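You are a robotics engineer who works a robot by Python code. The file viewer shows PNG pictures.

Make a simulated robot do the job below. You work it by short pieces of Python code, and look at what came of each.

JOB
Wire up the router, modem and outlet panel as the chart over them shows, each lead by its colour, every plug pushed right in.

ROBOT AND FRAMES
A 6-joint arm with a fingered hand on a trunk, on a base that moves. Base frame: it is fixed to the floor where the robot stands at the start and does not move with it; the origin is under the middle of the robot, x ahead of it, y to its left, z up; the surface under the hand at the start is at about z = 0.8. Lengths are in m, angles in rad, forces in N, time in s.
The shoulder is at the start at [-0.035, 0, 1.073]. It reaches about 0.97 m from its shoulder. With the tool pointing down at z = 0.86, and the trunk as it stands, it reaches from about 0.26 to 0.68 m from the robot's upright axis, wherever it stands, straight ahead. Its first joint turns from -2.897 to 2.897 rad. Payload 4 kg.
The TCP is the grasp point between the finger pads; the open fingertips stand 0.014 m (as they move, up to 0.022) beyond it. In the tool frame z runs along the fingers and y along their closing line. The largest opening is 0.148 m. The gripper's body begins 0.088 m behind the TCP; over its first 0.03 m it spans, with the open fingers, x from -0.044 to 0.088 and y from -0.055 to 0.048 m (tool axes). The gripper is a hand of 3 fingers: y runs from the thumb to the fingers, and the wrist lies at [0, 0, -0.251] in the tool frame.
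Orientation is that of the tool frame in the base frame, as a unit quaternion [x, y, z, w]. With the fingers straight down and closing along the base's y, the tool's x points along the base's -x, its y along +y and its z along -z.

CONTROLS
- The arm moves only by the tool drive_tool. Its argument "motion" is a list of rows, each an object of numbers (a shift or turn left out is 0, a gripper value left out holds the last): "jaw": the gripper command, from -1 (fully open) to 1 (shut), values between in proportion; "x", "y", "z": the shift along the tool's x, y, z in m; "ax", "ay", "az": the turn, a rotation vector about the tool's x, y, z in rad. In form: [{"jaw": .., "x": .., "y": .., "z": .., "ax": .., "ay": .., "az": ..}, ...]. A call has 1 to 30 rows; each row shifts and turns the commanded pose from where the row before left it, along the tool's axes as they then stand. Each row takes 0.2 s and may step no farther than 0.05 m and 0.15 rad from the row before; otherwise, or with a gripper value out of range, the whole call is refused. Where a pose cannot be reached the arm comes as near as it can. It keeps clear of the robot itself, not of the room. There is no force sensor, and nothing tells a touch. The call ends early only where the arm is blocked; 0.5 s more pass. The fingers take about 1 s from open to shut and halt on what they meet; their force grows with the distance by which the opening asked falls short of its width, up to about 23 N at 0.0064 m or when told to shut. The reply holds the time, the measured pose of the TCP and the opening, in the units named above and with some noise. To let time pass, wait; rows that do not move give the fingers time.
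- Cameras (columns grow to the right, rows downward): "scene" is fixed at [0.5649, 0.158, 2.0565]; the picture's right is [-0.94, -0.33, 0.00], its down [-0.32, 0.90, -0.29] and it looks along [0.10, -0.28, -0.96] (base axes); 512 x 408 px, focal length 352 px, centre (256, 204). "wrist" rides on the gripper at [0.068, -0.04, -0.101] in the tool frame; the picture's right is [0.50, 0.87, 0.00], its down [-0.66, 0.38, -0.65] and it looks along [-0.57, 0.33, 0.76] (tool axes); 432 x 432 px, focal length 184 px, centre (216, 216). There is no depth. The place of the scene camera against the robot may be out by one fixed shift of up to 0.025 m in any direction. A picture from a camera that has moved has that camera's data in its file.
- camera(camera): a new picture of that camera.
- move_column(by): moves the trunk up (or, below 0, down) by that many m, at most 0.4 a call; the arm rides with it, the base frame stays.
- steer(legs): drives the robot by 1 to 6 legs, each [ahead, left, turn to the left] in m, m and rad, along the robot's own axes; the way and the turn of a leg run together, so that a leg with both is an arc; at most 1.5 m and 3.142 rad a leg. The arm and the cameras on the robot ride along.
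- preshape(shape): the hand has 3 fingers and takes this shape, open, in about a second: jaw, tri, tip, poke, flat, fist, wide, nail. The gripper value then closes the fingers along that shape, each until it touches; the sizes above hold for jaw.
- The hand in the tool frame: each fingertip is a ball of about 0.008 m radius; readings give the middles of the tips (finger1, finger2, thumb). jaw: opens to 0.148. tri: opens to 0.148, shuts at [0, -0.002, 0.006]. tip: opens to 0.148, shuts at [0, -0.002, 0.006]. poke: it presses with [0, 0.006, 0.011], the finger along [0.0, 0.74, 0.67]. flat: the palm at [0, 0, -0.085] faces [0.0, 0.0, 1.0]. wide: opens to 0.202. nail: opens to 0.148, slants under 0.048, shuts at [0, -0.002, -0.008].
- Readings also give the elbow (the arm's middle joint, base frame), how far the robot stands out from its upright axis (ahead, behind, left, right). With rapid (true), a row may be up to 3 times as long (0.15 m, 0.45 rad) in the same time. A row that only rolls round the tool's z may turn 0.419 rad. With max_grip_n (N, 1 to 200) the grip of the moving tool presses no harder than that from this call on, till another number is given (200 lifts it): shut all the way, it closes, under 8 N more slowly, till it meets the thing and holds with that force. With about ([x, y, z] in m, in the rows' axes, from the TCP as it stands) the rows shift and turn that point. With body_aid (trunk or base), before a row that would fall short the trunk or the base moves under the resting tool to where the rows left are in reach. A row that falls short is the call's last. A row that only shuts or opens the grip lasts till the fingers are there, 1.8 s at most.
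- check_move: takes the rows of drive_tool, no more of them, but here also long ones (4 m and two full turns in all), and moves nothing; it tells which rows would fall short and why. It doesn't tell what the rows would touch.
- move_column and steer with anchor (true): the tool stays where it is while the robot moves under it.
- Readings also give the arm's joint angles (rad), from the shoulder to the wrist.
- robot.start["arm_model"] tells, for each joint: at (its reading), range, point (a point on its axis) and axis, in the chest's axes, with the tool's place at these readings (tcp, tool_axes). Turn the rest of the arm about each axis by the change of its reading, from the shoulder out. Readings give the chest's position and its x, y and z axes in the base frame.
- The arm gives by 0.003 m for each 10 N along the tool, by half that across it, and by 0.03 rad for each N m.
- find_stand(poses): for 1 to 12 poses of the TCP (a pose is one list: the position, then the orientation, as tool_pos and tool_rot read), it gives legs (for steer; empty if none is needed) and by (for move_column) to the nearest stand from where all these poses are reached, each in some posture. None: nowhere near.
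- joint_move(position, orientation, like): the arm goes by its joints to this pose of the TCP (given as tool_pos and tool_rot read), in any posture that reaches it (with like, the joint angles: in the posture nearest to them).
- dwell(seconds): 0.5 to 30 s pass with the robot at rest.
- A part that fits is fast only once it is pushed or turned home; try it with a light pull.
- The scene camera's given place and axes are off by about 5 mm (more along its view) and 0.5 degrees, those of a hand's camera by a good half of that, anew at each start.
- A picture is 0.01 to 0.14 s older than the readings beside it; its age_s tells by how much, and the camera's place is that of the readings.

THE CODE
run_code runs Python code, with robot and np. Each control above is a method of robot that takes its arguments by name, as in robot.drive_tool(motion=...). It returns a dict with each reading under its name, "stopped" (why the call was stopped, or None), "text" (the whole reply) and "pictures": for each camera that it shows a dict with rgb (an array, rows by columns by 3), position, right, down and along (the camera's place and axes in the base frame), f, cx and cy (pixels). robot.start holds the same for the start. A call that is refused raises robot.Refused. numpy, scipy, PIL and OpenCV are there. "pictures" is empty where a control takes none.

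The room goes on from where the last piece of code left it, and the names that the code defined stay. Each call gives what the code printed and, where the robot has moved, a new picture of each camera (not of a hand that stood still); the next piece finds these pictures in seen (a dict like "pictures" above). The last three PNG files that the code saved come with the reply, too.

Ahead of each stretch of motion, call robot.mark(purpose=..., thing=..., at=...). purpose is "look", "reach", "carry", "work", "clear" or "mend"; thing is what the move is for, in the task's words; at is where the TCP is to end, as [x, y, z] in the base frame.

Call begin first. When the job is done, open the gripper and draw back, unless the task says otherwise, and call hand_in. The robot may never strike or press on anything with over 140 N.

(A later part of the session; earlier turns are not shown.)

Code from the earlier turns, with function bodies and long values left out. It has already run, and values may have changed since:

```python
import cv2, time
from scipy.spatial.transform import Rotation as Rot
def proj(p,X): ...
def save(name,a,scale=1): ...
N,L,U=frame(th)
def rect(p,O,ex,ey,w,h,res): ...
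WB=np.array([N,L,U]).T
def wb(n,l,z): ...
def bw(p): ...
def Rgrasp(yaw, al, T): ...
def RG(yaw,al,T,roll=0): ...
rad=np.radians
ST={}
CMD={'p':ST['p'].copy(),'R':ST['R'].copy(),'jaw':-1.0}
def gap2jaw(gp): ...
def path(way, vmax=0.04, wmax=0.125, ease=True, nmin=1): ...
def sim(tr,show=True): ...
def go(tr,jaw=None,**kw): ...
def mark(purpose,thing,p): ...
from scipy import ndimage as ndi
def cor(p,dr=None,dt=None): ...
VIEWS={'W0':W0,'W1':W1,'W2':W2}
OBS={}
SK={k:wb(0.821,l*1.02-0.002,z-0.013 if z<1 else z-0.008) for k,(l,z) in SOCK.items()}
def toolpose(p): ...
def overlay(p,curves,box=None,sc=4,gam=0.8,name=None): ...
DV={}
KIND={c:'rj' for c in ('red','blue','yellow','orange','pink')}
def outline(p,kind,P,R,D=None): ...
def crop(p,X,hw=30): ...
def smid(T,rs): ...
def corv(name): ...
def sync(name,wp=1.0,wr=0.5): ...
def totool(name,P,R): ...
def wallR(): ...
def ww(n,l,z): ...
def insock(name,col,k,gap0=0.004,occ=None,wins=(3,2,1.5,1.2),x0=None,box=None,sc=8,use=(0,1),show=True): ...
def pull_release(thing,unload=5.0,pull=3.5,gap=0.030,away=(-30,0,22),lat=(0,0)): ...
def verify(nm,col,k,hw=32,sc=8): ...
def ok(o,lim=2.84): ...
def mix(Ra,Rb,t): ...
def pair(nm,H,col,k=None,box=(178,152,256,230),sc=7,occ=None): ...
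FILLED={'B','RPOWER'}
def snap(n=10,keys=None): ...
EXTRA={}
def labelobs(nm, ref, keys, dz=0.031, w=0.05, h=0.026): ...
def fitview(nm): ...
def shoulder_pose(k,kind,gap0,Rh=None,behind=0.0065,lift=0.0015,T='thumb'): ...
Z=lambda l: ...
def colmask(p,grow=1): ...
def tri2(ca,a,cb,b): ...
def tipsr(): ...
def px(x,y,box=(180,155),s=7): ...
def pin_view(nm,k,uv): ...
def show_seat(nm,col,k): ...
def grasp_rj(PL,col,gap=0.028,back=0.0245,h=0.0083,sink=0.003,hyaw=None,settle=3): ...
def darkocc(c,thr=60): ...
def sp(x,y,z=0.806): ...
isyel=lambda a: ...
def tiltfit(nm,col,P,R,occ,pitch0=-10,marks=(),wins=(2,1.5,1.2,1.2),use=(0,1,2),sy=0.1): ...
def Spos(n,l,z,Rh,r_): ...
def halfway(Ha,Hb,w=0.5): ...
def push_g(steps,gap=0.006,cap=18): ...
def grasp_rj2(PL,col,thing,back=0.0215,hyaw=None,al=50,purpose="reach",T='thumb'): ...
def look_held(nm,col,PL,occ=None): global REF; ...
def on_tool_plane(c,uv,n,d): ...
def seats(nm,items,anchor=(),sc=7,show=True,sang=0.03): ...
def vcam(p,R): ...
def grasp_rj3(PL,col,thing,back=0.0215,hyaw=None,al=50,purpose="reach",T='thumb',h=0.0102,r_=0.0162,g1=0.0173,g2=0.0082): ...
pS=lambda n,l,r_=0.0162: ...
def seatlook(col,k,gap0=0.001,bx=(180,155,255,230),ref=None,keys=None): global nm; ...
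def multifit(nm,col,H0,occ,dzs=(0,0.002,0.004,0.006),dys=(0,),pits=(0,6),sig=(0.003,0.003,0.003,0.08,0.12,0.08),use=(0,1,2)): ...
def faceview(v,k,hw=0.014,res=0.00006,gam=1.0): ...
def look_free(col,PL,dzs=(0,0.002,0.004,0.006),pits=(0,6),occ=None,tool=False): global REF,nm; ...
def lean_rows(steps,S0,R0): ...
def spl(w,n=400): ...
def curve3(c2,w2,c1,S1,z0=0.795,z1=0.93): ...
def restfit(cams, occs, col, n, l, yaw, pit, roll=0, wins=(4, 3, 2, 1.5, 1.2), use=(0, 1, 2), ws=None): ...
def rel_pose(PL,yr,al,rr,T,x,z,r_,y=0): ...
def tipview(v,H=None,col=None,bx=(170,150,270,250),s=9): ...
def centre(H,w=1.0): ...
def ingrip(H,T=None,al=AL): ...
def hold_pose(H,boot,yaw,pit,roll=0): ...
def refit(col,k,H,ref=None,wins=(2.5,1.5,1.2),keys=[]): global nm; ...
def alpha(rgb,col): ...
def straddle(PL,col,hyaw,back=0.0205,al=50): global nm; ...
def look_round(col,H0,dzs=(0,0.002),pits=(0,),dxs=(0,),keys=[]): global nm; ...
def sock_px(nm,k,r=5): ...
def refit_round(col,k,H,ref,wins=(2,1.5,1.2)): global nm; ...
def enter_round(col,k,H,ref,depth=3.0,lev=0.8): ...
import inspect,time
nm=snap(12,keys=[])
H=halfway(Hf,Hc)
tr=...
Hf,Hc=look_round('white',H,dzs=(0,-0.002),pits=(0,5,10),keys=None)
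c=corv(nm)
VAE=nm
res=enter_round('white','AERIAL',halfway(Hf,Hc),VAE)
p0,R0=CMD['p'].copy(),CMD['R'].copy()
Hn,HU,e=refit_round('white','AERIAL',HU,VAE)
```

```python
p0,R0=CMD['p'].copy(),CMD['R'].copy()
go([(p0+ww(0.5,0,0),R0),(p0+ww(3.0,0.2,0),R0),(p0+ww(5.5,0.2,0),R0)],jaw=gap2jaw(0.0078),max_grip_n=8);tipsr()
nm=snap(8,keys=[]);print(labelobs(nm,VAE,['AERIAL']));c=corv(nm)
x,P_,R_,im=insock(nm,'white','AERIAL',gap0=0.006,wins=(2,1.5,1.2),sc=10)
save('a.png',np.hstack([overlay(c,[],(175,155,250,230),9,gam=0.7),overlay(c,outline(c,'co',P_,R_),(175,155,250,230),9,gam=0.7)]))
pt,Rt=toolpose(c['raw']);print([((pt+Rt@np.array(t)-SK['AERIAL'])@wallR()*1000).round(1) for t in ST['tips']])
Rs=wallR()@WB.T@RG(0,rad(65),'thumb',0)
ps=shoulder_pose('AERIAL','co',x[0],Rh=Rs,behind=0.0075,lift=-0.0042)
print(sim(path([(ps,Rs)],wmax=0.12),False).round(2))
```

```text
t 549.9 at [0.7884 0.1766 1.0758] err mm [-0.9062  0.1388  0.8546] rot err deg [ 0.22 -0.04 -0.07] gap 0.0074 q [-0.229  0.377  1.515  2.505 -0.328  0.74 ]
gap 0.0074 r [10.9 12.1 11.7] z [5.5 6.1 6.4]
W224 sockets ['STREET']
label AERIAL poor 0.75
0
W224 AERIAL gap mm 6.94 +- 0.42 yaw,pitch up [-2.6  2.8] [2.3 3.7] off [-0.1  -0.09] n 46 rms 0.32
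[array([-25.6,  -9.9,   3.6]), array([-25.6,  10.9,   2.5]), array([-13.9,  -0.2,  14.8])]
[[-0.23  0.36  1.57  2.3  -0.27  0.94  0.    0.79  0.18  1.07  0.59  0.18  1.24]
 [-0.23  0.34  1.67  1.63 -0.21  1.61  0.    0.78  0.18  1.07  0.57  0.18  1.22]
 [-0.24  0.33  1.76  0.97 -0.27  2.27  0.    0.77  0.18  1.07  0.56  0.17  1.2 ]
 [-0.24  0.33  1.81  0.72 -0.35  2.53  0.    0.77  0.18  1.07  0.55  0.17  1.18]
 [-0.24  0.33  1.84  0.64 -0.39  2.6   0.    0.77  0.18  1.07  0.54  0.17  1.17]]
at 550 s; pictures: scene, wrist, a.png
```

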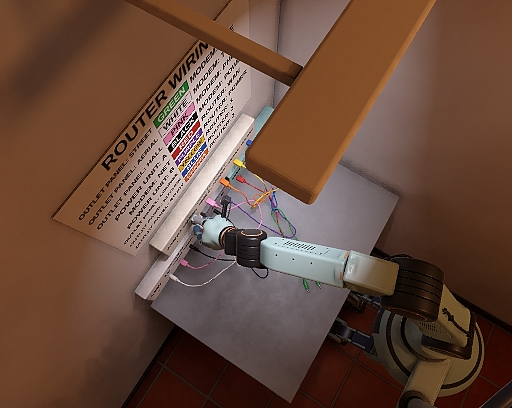

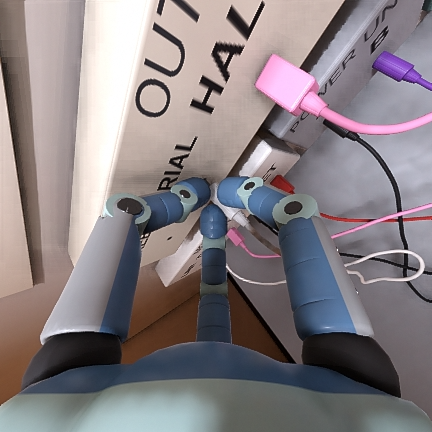

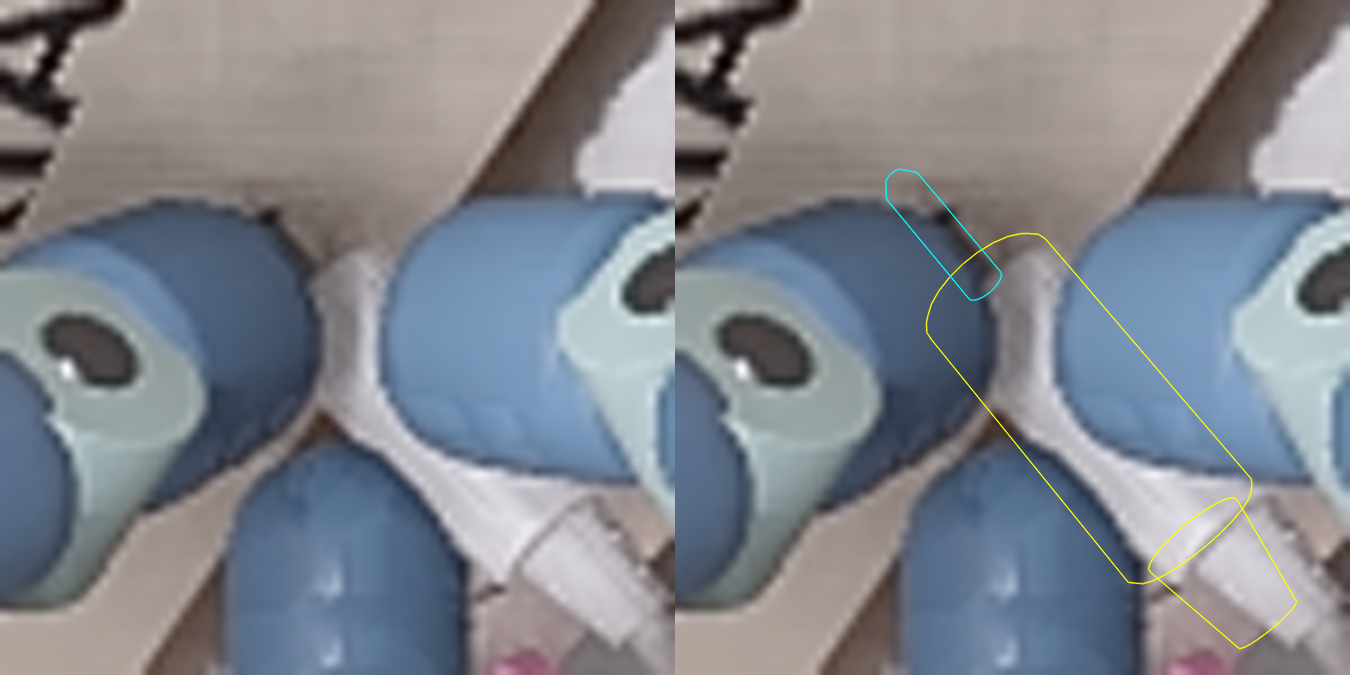

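```python
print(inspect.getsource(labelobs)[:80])
def labelobs2(nm,ref,X,w,h):
    cr,c=corv(ref),cor(VIEWS[nm]);W_=wallR();res=0.0004
    O=X+W_[:,1]*w/2+U*h/2
    a=rect(cr,O,-W_[:,1],-U,w,h,res).mean(2);m=0.004
    b=rect(c,O+W_[:,1]*m+U*m,-W_[:,1],-U,w+2*m,h+2*m,res).mean(2)
    hp=lambda x:(ndi.gaussian_filter(x,1.5)/(ndi.gaussian_filter(x,12)+5)).astype(np.float32)
    M=cv2.matchTemplate(hp(b),hp(a),cv2.TM_CCOEFF_NORMED);j,i=np.unravel_index(M.argmax(),M.shape)
    if M.max()<0.75 or not(0<i<M.shape[1]-1 and 0<j<M.shape[0]-1): print('label poor',M.max().round(2));return
    di=0.5*(M[j,i-1]-M[j,i+1])/(M[j,i-1]-2*M[j,i]+M[j,i+1]);dj=0.5*(M[j-1,i]-M[j+1,i])/(M[j-1,i]-2*M[j,i]+M[j+1,i])
    Y=X-W_[:,1]*((i+di)*res-m)-U*((j+dj)*res-m);EXTRA[nm]=[(X,proj(c,Y))];fitview(nm);print('label ok',M.max().round(2))
XAE=SK['AERIAL']+U*0.031-wallR()[:,1]*0.018
labelobs2(nm,VAE,XAE,0.035,0.026);c=corv(nm)
for g0 in (0.009,0.0105):
    x,P_,R_,im=insock(nm,'white','AERIAL',gap0=g0,wins=(2,1.5,1.2),sc=10)
save('a.png',np.hstack([overlay(c,[],(175,155,260,240),9,gam=0.7),overlay(c,outline(c,'co',P_,R_)+[(SK['AERIAL'],(255,0,0))],(175,155,260,240),9,gam=0.7)]))
pt,Rt=toolpose(c['raw']);print([((pt+Rt@np.array(t)-SK['AERIAL'])@wallR()*1000).round(1) for t in ST['tips']])
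ingrip(totool(nm,P_,R_));print(ST['r']['text'][:1200])
```

```text
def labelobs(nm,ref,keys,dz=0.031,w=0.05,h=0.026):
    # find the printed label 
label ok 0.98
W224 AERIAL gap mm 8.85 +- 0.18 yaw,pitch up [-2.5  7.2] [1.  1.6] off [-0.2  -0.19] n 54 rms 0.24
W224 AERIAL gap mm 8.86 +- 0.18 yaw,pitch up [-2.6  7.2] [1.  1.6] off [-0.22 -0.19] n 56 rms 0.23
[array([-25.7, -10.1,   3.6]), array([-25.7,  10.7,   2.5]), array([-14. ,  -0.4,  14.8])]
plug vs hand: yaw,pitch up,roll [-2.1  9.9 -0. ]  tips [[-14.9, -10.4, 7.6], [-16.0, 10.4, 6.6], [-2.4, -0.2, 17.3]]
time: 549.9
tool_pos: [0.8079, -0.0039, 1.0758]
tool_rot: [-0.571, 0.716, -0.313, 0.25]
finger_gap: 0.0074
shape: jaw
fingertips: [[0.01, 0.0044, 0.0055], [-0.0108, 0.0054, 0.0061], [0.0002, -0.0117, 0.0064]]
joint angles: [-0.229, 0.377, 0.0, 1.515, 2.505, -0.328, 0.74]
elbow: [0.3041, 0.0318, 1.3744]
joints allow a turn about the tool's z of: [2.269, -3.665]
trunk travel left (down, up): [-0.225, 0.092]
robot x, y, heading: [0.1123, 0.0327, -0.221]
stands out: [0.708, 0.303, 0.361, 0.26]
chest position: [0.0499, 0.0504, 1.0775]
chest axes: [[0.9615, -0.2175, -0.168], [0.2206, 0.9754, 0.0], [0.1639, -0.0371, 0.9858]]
at 550 s; pictures: a.png
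```

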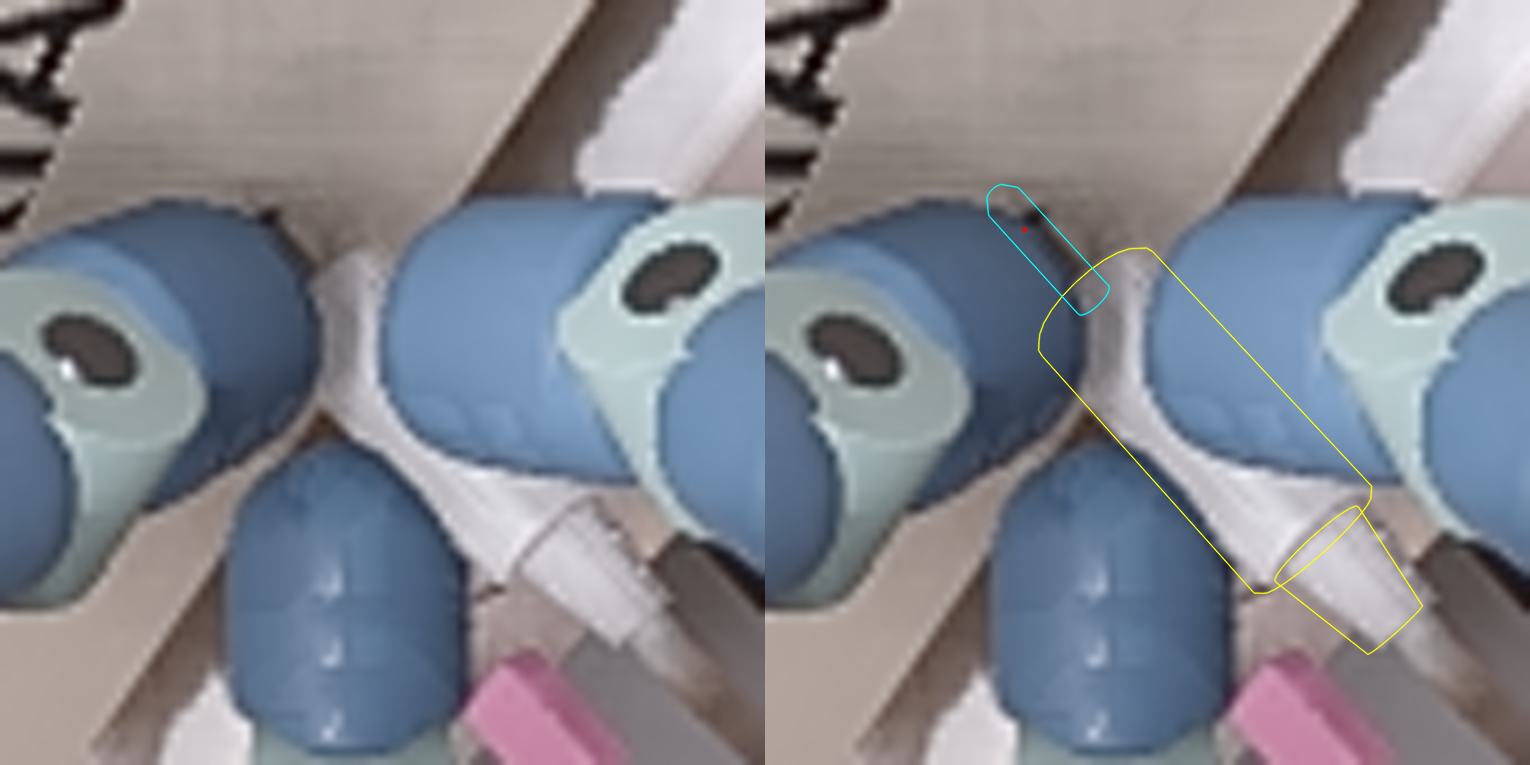

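```python
sync(nm,1.0,0.5)
def to_shoulder(k,col,gap0,Rs,thing,lat=(0,0),unload=1.0,opengap=0.019,n=7,behind=0.0075):
    kind=KIND[col];p0,R0=CMD['p'].copy(),CMD['R'].copy()
    ps0=shoulder_pose(k,kind,gap0,Rh=Rs,behind=behind,lift=-0.0042);ps=ps0+ww(0,*lat)
    a=p0+ww(-unload,0,0);s0=a+R0@smid('thumb',0.016);s1=ps+Rs@smid('thumb',0.016);mid=[]
    for i in range(1,n+1):
        Ri=mix(R0,Rs,i/n);mid.append((s0+(s1-s0)*i/n-Ri@smid('thumb',0.016),Ri))
    for p,R in mid:
        print([((p+R@np.array(t)-SK[k])@wallR()*1000).round(1).tolist() for t in ((0.0152,0.0088,0.006),(0,-0.0175,0.006))])
    tr=[(p0,R0)]+mid+[(ps,Rs),(ps,Rs),(ps0+ww(0.5,0,0),Rs)]
    o=sim(tr,False);print(o[:,3:6].round(2).tolist())
    return (tr,[gap2jaw(opengap)]+[None]*(n+1)+[gap2jaw(0.003),None],ps0) if ok(o) else None
Rs=wallR()@WB.T@RG(0,rad(63),'thumb',0)
plan=to_shoulder('AERIAL','white',0.0089,Rs,'',lat=(1.0,-2.0))
```

```text
sync mm [-1.8212 -0.5785  0.7559] deg [ 0.25 -0.05 -0.11]
[[-31.7, -15.1, -1.3], [-14.5, -0.0, 18.7]]
[[-34.1, -15.0, -2.7], [-17.7, 0.2, 18.0]]
[[-36.5, -14.8, -4.0], [-21.0, 0.3, 17.2]]
[[-38.9, -14.7, -5.4], [-24.2, 0.5, 16.5]]
[[-41.3, -14.5, -6.7], [-27.5, 0.7, 15.7]]
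[[-43.6, -14.4, -8.1], [-30.8, 0.8, 14.8]]
[[-46.0, -14.2, -9.5], [-34.1, 1.0, 14.0]]
[[2.52, -0.33, 0.72], [2.33, -0.27, 0.91], [2.08, -0.23, 1.16], [1.75, -0.21, 1.49], [1.4, -0.22, 1.84], [1.1, -0.25, 2.14], [0.88, -0.29, 2.36], [0.73, -0.35, 2.52], [0.73, -0.35, 2.52], [0.73, -0.35, 2.52], [0.73, -0.34, 2.51]]
at 550 s; pictures: none, as the robot has not moved
```

```python
tr,jw,ps0=plan;jw[0]=gap2jaw(0.0205)
mark("work","white lead's other plug into socket AERIAL",ps0+ww(10,0,0))
go(tr,jaw=jw,max_grip_n=12);tipsr()
nm=snap(10,keys=[]);labelobs(nm,VAE,['AERIAL']);c=corv(nm)
x,P_,R_,im=insock(nm,'white','AERIAL',gap0=0.008,wins=(2.5,1.5,1.2),sc=10)
save('a.png',np.hstack([overlay(c,[],(165,140,250,225),9,gam=0.7),overlay(c,outline(c,'co',P_,R_)+[(SK['AERIAL'],(255,0,0))],(165,140,250,225),9,gam=0.7)]))
pt,Rt=toolpose(c['raw']);print([((pt+Rt@np.array(t)-SK['AERIAL'])@wallR()*1000).round(1) for t in ST['tips']])
```

```text
t 554.0 at [0.7683 0.1751 1.0681] err mm [ 1.0748 -0.611  -0.1342] rot err deg [-0.13 -0.03  0.07] gap 0.0051 q [-0.248  0.323  1.819  0.749 -0.347  2.496]
gap 0.0051 r [10.4  9.9  8.3] z [5.9 4.9 5. ]
W225 sockets []
W225 AERIAL gap mm 11.02 +- 0.88 yaw,pitch up [ 2.5 -1.7] [1.4 1.4] off [-0.01 -0.14] n 51 rms 0.37
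[array([-43.1, -10.6,  -4.1]), array([-43.8,   7.4,  -3.3]), array([-37.9,  -1.1,   8. ])]
at 554 s; pictures: scene, wrist, a.png
```

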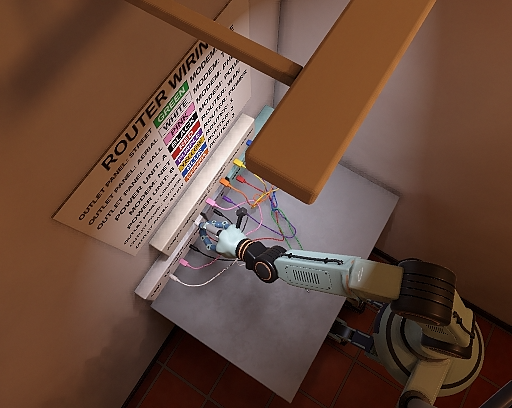

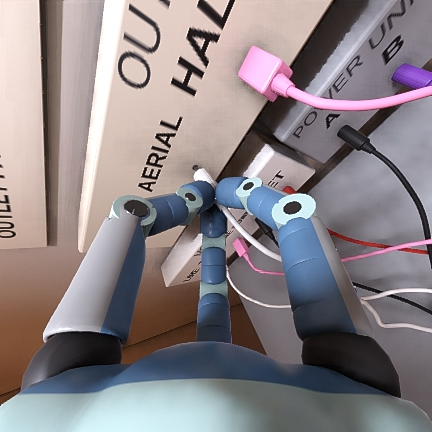

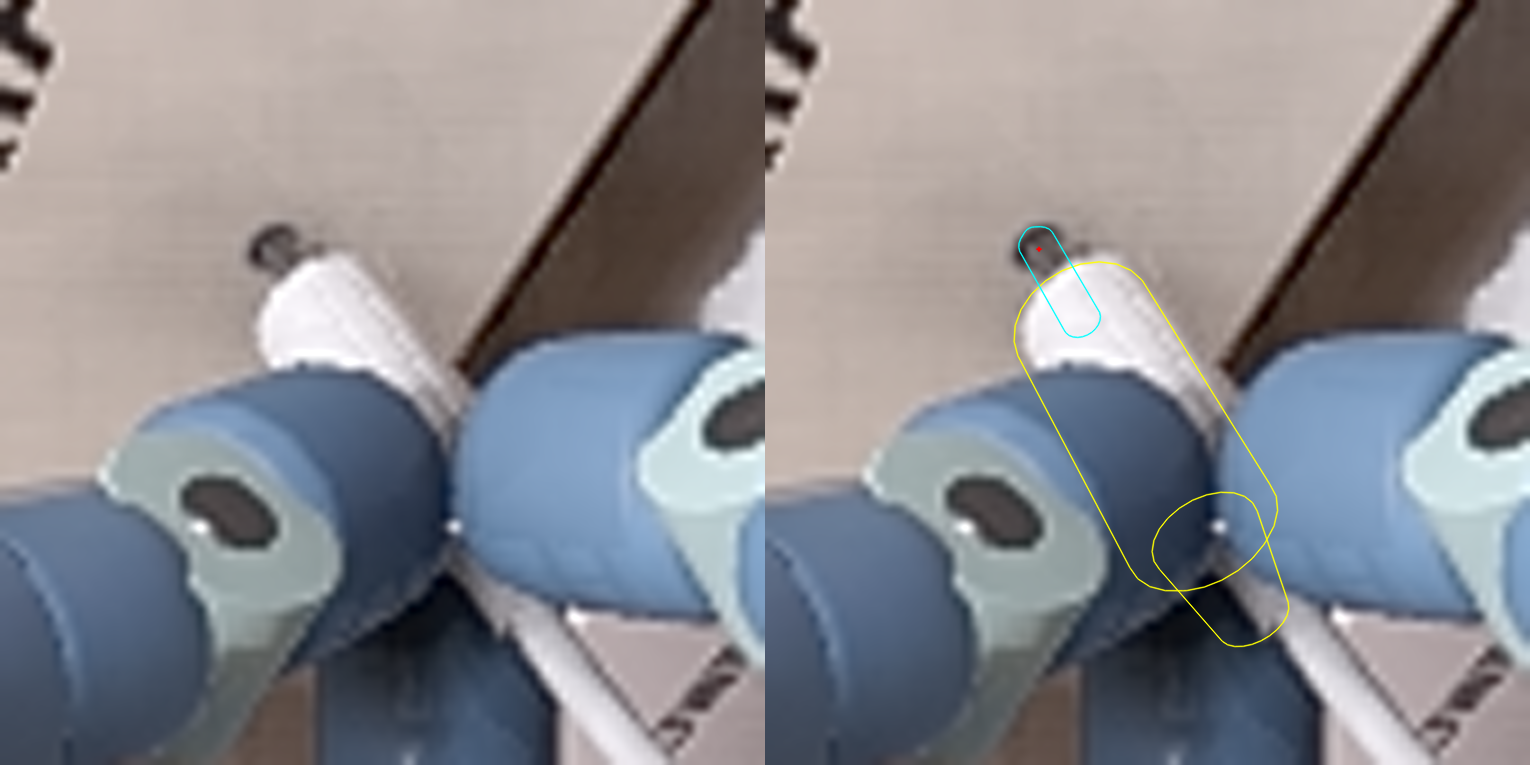

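```python
p0,R0=CMD['p'].copy(),CMD['R'].copy()
go([(p0+ww(1.5,1.0,0.6),R0),(p0+ww(6,1.2,0.9),R0),(p0+ww(11,1.2,1.1),R0),(p0+ww(15.5,1.2,1.3),R0)],max_grip_n=15)
seatlook('white','AERIAL',0.001,bx=(170,145,255,230),ref=VAE)
pt,Rt=toolpose(corv(nm)['raw']);print('S',((pt+Rt@smid('thumb',0.0105)-SK['AERIAL'])@wallR()*1000).round(1))
```

```text
t 555.3 at [0.775  0.1774 1.0718] err mm [-7.7479  0.308   2.2658] rot err deg [-0.13  0.29 -0.01] gap 0.0057 q [-0.246  0.339  1.778  0.805 -0.323  2.436]
W226 sockets ['AERIAL']
gap 0.0057 r [12.8 11.4  6.4] z [5.3 5.  4.2]
1
[array([-38.6, -10. ,  -3. ]), array([-38.7,   9.8,  -2.6]), array([-33.3,   0.9,   9.4])]
sync mm [-8.6209 -0.6625  1.2916] deg [-0.07  0.37 -0.01]
W226 AERIAL gap mm 5.07 +- 0.67 yaw,pitch up [ 3.9 -2.1] [1.  1.5] off [-0.06 -0.19] n 52 rms 0.27
S [-37.3   0.6  -1.6]
at 555 s; pictures: scene, wrist, a.png
```

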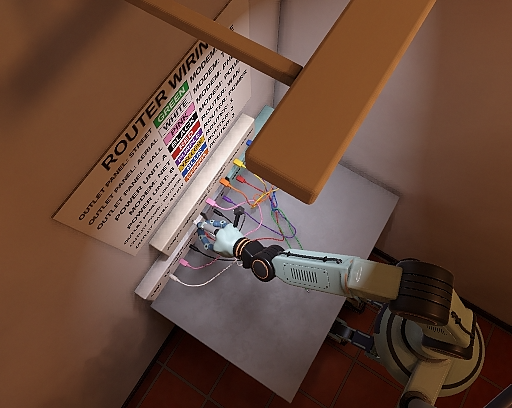

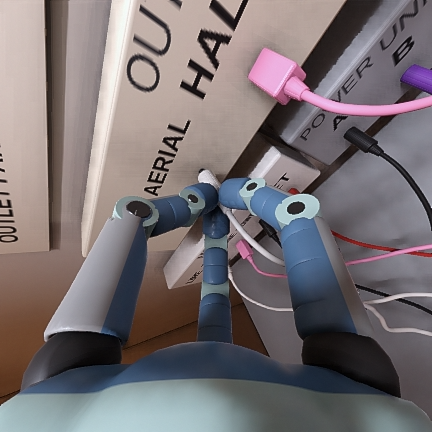

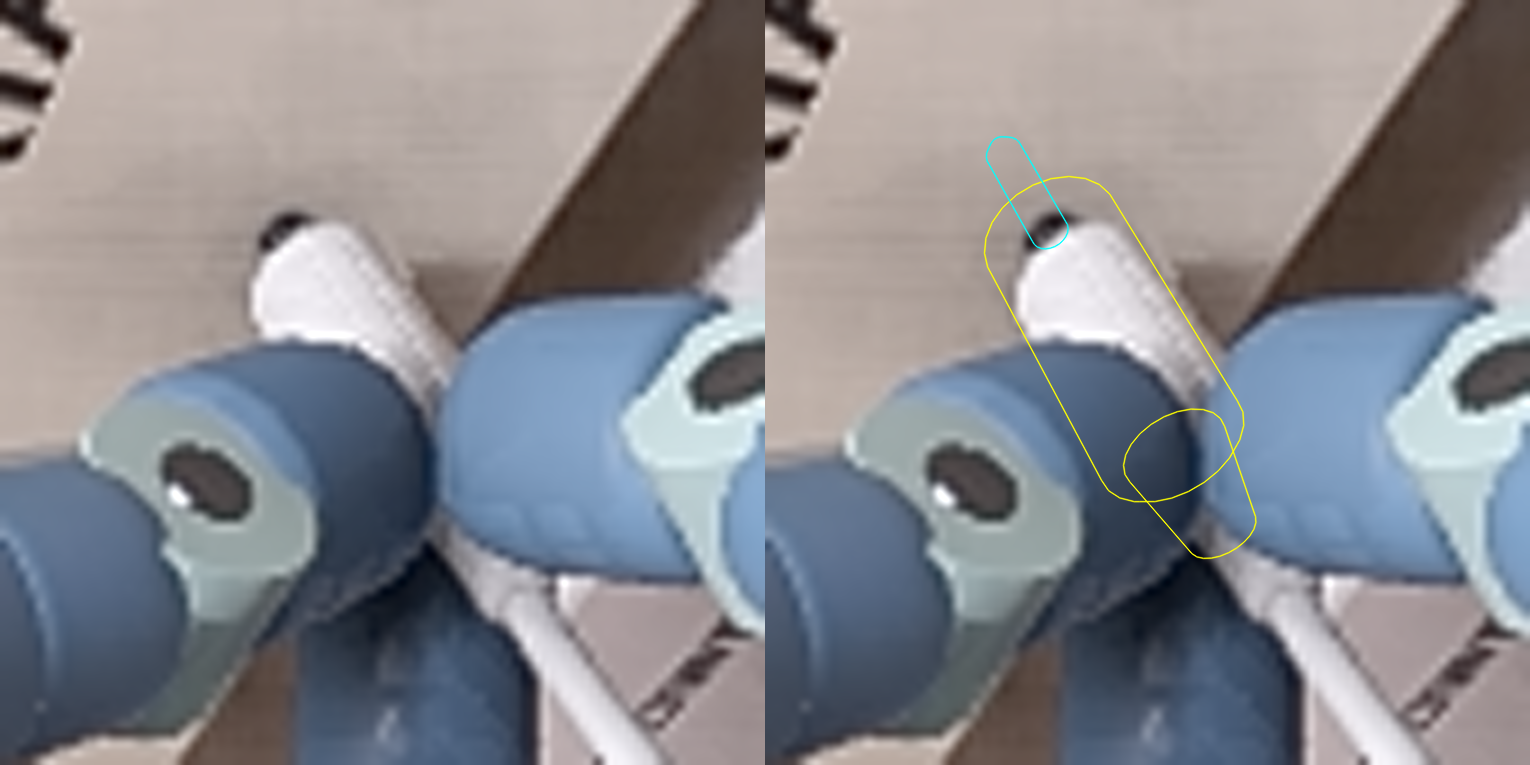

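```python
for kk in [kk for kk in OBS if kk[0]==nm]: del OBS[kk]
DV.pop(nm,None) if 'DV' in globals() else None
labelobs(nm,VAE,['AERIAL']);c=corv(nm);W_=wallR()
ims=[]
for g0,yw,pt_ in ((0.006,0,0),(0.006,0,3),(0.007,0,6)):
    R=W_@Rot.from_euler('ZY',[rad(yw),-rad(pt_)]).as_matrix();tip=SK['AERIAL']+W_[:,0]*0.002;P=tip-R[:,0]*(g0+0.002)
    ims.append(overlay(c,outline(c,'co',P,R)+[(SK['AERIAL'],(255,0,0))],(185,160,240,225),9,gam=1.3))
save('a.png',np.hstack(ims))
pt,Rt=toolpose(c['raw']);print([((pt+Rt@np.array(t)-SK['AERIAL'])@wallR()*1000).round(1) for t in ST['tips']])
```

```text
[array([-37.9,  -9.7,  -3.2]), array([-38. ,  10.1,  -2.8]), array([-32.6,   1.2,   9.3])]
at 555 s; pictures: a.png
```

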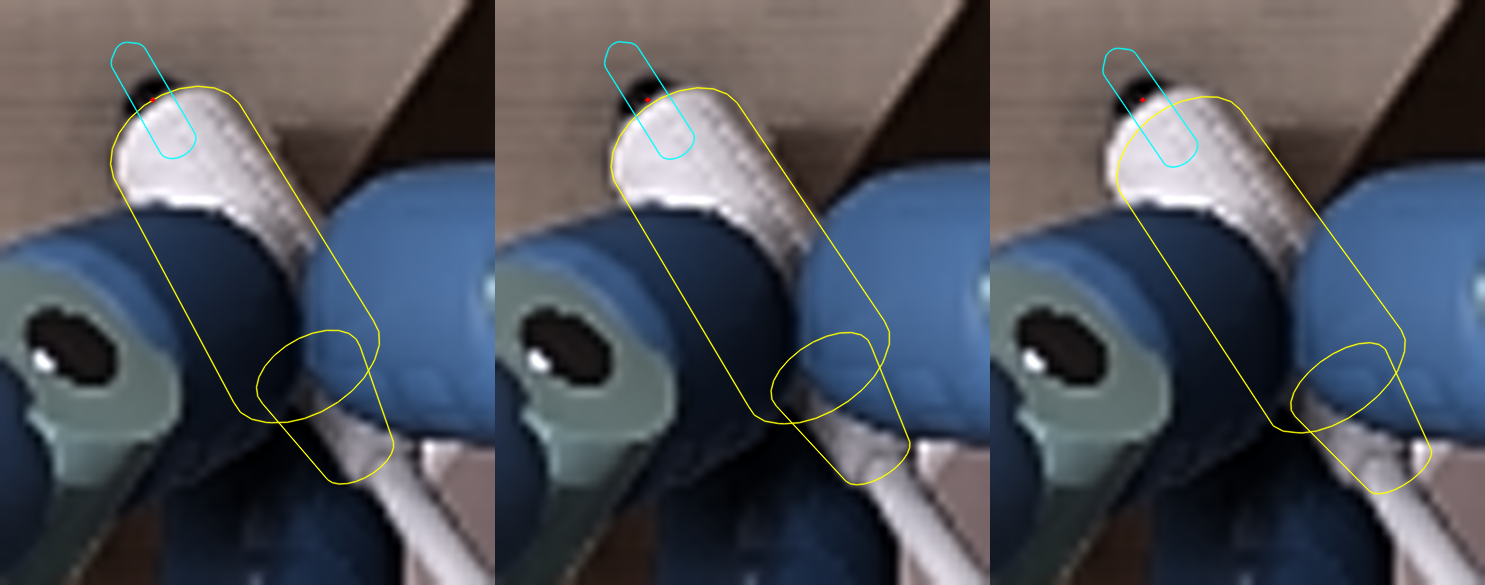

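```python
R0=CMD['R'].copy();p0=CMD['p'].copy()
ps=shoulder_pose('AERIAL','co',0.006,Rh=R0,behind=0.0095,lift=-0.0036)
print(bw(ps-p0)*1000)
mark("mend","white lead's other plug into socket AERIAL",ps+ww(9,0,0))
a=p0+ww(-8,0,0)
go([(a,R0),(a,R0),(ps,R0),(ps,R0),(ps+ww(0.5,0,0),R0)],jaw=[None,gap2jaw(0.015),None,gap2jaw(0.003),None],max_grip_n=15);tipsr()
print([((ST['p']+ST['R']@np.array(t)-SK['AERIAL'])@wallR()*1000).round(1) for t in ST['tips']])
go([(ps+ww(4,0,0.2),R0),(ps+ww(9,0,0.5),R0),(ps+ww(14,0,0.6),R0)]);
seatlook('white','AERIAL',0.001,bx=(170,145,255,230),ref=VAE)
pt,Rt=toolpose(corv(nm)['raw']);print('S',((pt+Rt@smid('thumb',0.0105)-SK['AERIAL'])@wallR()*1000).round(1))
```

```text
[-15.0897  -1.3228  -0.7   ]
t 557.8 at [0.7679 0.1759 1.0708] err mm [-0.1987  0.1168  1.9658] rot err deg [-0.1  -0.18 -0.12] gap 0.0071 q [-0.25   0.323  1.815  0.75  -0.351  2.494]
gap 0.0071 r [10.6 10.   6.8] z [5.1 5.6 4.3]
[array([-44.1,  -9. ,  -1.5]), array([-43.1,   9.2,  -0.6]), array([-39.3,   0.4,   9.8])]
t 558.7 at [0.7769 0.1761 1.0711] err mm [-4.7186  0.217   1.6658] rot err deg [-0.1  -0.18 -0.12] gap 0.0078 q [-0.244  0.342  1.778  0.78  -0.33   2.459]
W227 sockets []
gap 0.0078 r [9.6 9.  4.2] z [3.9 5.1 2.8]
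1
[array([-35.8,  -9. ,   0.3]), array([-35. ,   7.1,  -0.8]), array([-32.9,  -0.7,   8.4])]
sync mm [-4.8343 -0.4509  1.5779] deg [-0.1  -0.15 -0.08]
W227 AERIAL gap mm -1.19 +- 0.41 yaw,pitch up [-3.5  6.8] [1.4 1.9] off [0.08 0.18] n 59 rms 0.25
S [-34.5  -0.4  -1.4]
at 559 s; pictures: scene, wrist, a.png
```

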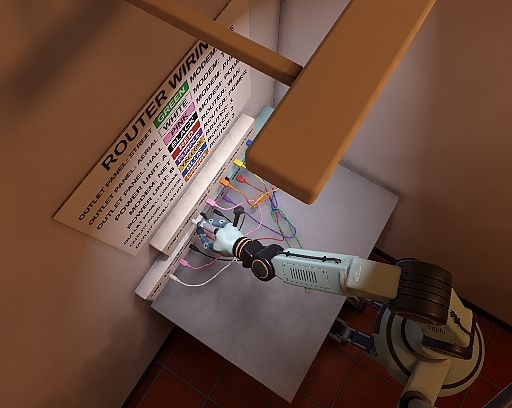

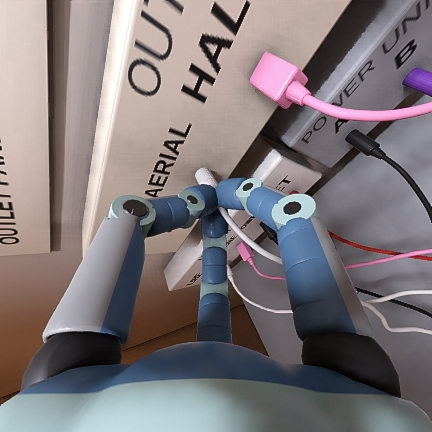

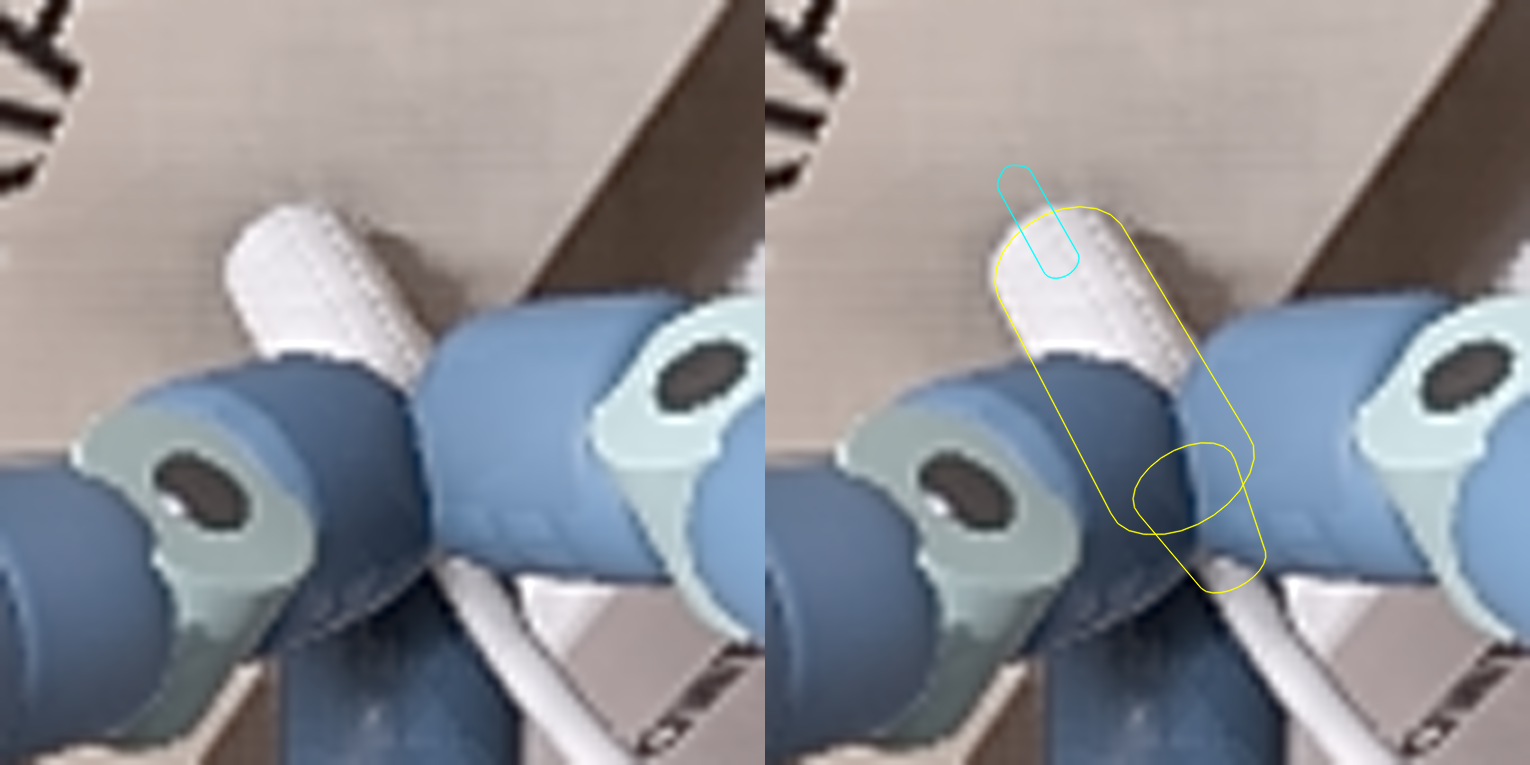

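```python
p0,R0=CMD['p'].copy(),CMD['R'].copy();prev=nm
mark("work","white lead's other plug into socket AERIAL",p0+ww(-4,0,0))
go([(p0+ww(3.0,0,0),R0)]);
seatlook('white','AERIAL',0.0,bx=(170,145,255,230),ref=VAE)
pt,Rt=toolpose(corv(nm)['raw']);print('S',((pt+Rt@smid('thumb',0.0105)-SK['AERIAL'])@wallR()*1000).round(1))
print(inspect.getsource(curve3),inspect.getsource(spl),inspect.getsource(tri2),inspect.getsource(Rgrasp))
```

```text
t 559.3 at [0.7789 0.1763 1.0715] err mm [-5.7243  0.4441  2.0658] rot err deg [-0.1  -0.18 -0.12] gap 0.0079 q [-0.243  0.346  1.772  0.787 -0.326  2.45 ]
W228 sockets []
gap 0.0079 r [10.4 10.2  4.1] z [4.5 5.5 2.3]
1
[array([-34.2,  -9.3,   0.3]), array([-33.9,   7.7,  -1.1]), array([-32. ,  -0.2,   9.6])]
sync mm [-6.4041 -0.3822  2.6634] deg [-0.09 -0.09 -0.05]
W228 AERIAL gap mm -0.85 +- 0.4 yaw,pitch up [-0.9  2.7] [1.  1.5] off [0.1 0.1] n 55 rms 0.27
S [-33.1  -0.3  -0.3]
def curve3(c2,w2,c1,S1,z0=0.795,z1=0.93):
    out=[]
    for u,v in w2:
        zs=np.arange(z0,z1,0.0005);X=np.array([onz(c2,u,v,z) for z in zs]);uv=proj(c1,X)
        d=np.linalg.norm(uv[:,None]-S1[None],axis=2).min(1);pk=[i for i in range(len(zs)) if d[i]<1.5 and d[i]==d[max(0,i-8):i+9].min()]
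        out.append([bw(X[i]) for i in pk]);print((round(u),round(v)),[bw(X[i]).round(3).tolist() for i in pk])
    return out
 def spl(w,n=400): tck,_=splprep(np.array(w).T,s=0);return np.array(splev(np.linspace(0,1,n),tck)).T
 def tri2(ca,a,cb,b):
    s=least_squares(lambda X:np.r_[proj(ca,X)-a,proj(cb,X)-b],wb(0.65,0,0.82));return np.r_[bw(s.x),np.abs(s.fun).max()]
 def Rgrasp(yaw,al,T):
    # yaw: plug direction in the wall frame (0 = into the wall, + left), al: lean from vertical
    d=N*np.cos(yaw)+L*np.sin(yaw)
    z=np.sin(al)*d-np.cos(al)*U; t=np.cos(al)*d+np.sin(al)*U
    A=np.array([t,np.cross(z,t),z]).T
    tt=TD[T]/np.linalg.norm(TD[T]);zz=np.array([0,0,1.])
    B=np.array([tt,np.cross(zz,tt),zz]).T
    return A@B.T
at 560 s; pictures: scene, wrist, a.png
```

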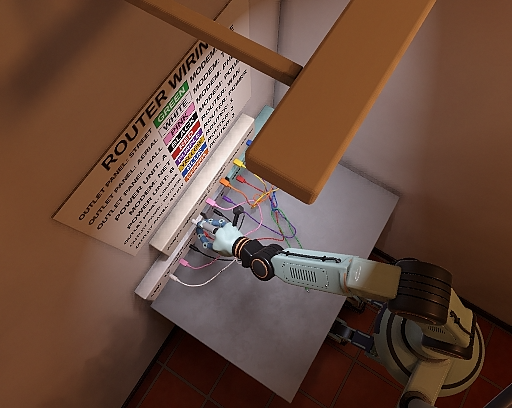

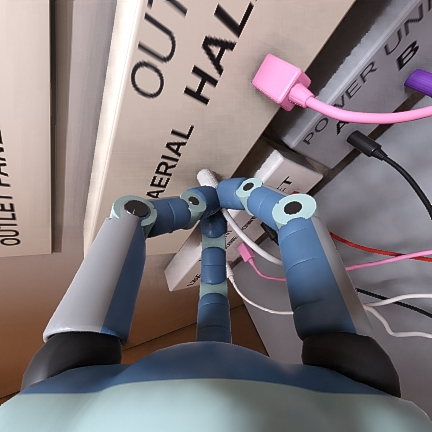

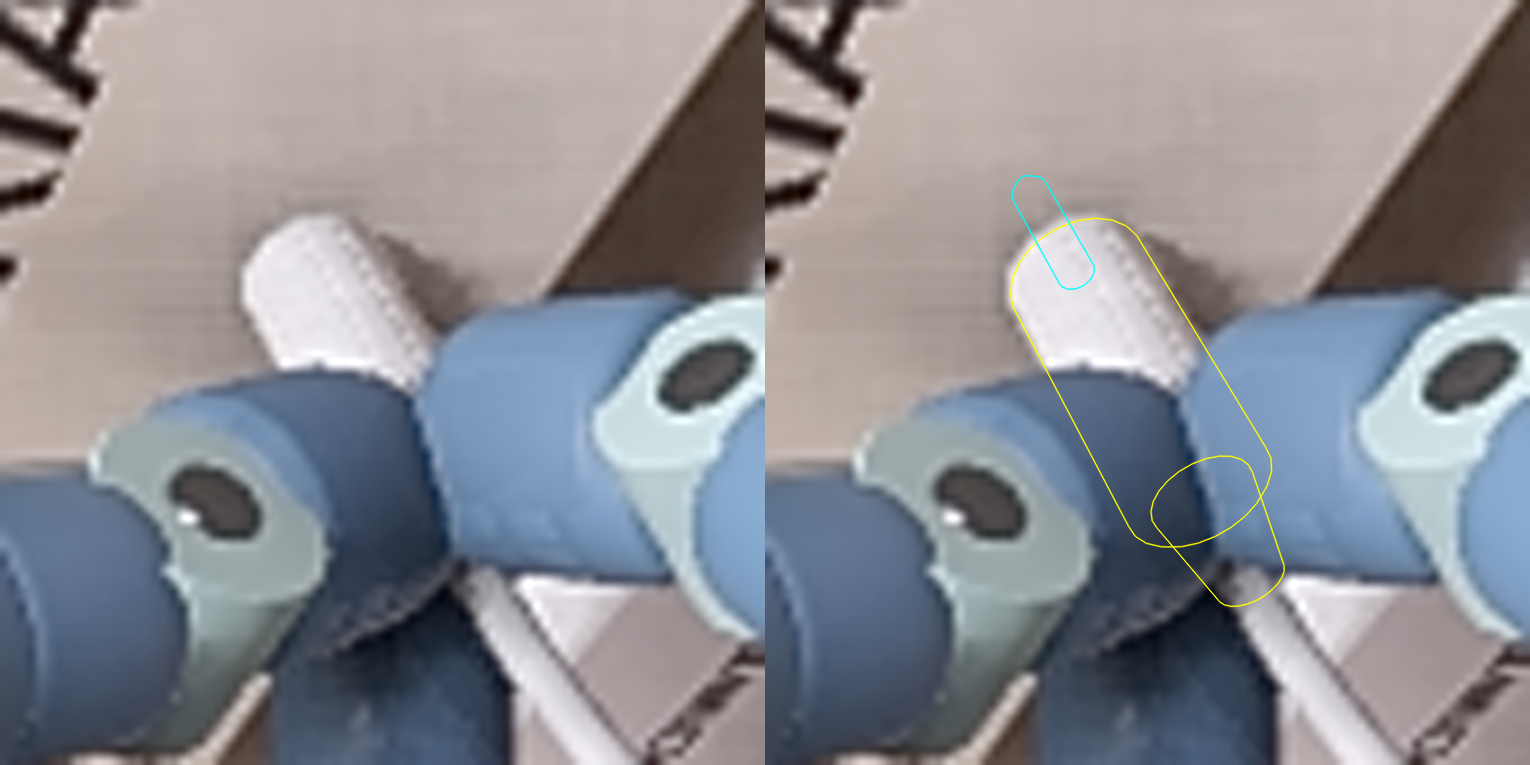

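```python
pull_release("white lead's plug in socket AERIAL",unload=6.0,pull=3.5,gap=0.030,away=(-30,0,38),lat=(0,1.2))
nm=snap(10);print(labelobs(nm,VAE,['AERIAL']));c=corv(nm)
x,P_,R_,im=insock(nm,'white','AERIAL',gap0=0.0,wins=(2,1.5,1.2),sc=10)
bx=crop(c,SK['AERIAL']-N*0.014,34)
save('a.png',np.hstack([overlay(c,[],bx,9,gam=0.9),overlay(c,outline(c,'co',SK['AERIAL'],wallR()),bx,9,gam=0.9)]))
save('b.png',overlay(c,[],(200,0,432,332),4,gam=0.8))
```

```text
t 560.3 at [0.7766 0.1768 1.0723] err mm [1.5052 1.0274 1.6658] rot err deg [-0.1  -0.18 -0.12] gap 0.0076 q [-0.244  0.337  1.785  0.777 -0.333  2.464]
t 561.4 at [0.7469 0.1776 1.1079] err mm [ 1.779   2.0551 -0.7342] rot err deg [-0.12  0.04 -0.11] gap 0.0311 q [-0.267  0.22   1.855  0.939 -0.316  2.306]
W229 sockets ['STREET']
1
W229 AERIAL gap mm -0.8 +- 0.51 yaw,pitch up [0.7 2.8] [1.7 3.2] off [ 0.13 -0.02] n 60 rms 0.23
at 561 s; pictures: scene, wrist, a.png, b.png
```

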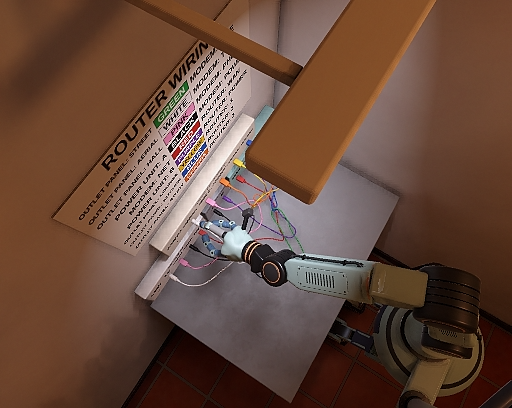

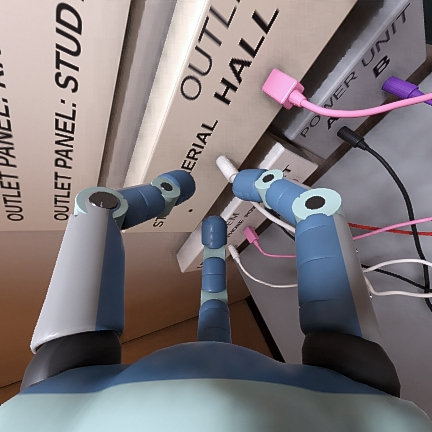

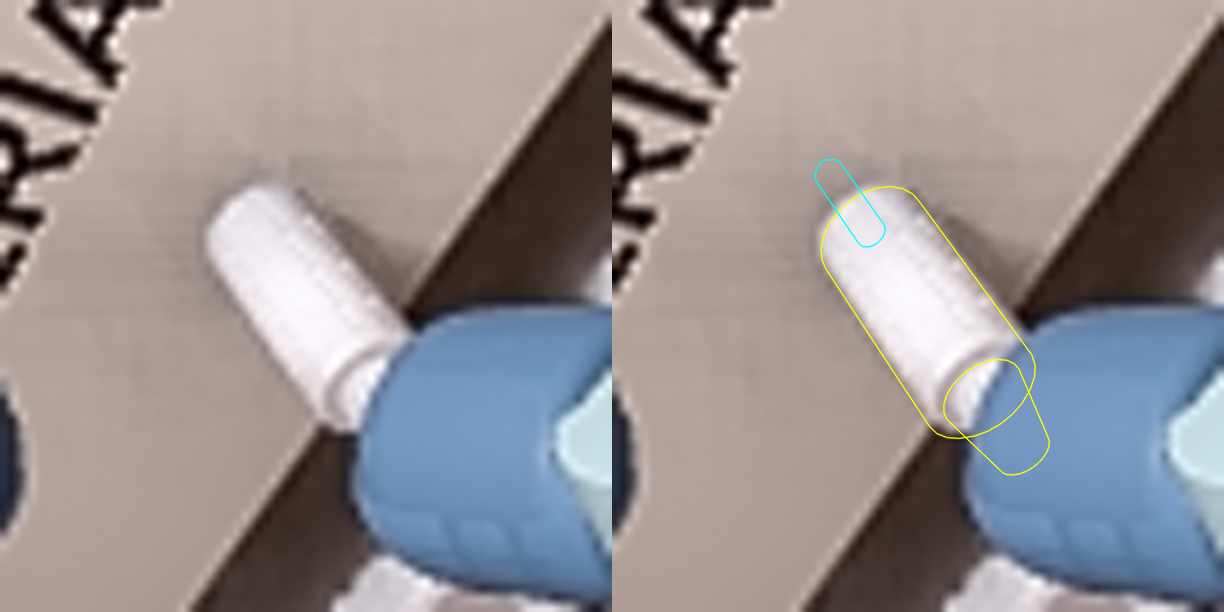

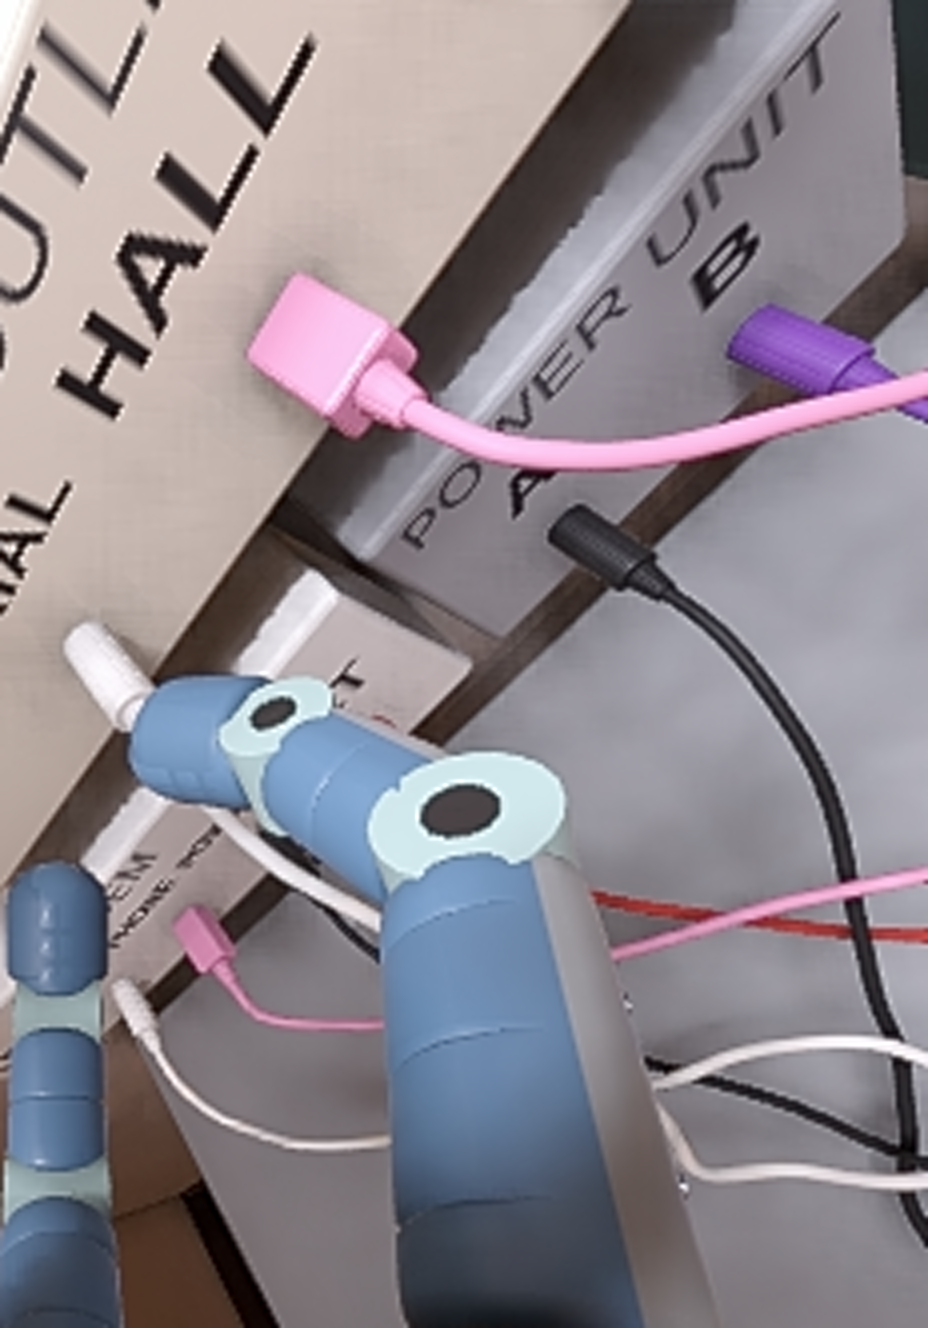

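```python
FILLED.add('AERIAL');VAE2=nm
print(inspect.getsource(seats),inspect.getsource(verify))
try: seats(nm,[('black','A'),('purple','B'),('pink','HALL')])
except Exception as e: print(e)
X=wb(0.65,-0.05,0.88)
for k in list(VIEWS)[-45:]:
    c=corv(k);uv=proj(c,X);d=(X-c['position'])@c['along']
    if d>0 and 10<uv[0]<422 and 10<uv[1]<340: print(k,uv.round(0),round(np.linalg.norm(X-c['position']),3),bw(c['position']).round(3))
```

```text
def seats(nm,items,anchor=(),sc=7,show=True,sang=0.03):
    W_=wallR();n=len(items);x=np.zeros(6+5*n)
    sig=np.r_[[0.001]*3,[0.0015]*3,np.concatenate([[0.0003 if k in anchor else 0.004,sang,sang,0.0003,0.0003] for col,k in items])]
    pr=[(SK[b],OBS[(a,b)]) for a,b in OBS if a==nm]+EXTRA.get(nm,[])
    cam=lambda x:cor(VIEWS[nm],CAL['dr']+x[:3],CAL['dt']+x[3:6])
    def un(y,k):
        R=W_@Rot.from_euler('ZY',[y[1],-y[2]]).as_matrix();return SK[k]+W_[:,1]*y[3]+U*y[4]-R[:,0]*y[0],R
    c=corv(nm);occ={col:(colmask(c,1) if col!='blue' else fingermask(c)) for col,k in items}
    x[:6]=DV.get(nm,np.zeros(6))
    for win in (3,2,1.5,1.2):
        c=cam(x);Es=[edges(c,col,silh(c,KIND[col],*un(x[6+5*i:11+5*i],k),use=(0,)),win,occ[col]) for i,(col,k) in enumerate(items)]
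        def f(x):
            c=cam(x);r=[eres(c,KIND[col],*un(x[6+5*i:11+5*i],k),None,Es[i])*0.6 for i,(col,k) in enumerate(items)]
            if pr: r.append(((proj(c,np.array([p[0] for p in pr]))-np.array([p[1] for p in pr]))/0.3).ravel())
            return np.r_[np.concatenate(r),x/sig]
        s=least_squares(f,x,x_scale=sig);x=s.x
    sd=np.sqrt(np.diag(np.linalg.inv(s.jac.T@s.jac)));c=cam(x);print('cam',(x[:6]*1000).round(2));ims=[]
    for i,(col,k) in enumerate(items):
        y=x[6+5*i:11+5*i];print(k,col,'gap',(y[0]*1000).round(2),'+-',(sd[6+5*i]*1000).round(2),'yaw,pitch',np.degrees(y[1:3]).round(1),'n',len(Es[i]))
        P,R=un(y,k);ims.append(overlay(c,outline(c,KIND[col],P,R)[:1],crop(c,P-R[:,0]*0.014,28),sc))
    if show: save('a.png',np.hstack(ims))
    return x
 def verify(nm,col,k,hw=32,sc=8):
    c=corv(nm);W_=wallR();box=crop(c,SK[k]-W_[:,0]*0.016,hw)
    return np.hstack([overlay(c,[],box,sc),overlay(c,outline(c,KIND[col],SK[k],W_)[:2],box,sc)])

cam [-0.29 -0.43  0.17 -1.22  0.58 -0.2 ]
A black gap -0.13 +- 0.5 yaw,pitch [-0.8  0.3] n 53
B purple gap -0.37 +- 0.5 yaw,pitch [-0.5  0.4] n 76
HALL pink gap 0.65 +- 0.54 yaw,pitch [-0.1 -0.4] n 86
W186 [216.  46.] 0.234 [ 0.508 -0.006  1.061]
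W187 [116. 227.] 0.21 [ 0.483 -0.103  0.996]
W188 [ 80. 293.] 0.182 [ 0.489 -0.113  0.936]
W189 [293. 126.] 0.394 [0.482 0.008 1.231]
at 561 s; pictures: a.png
```

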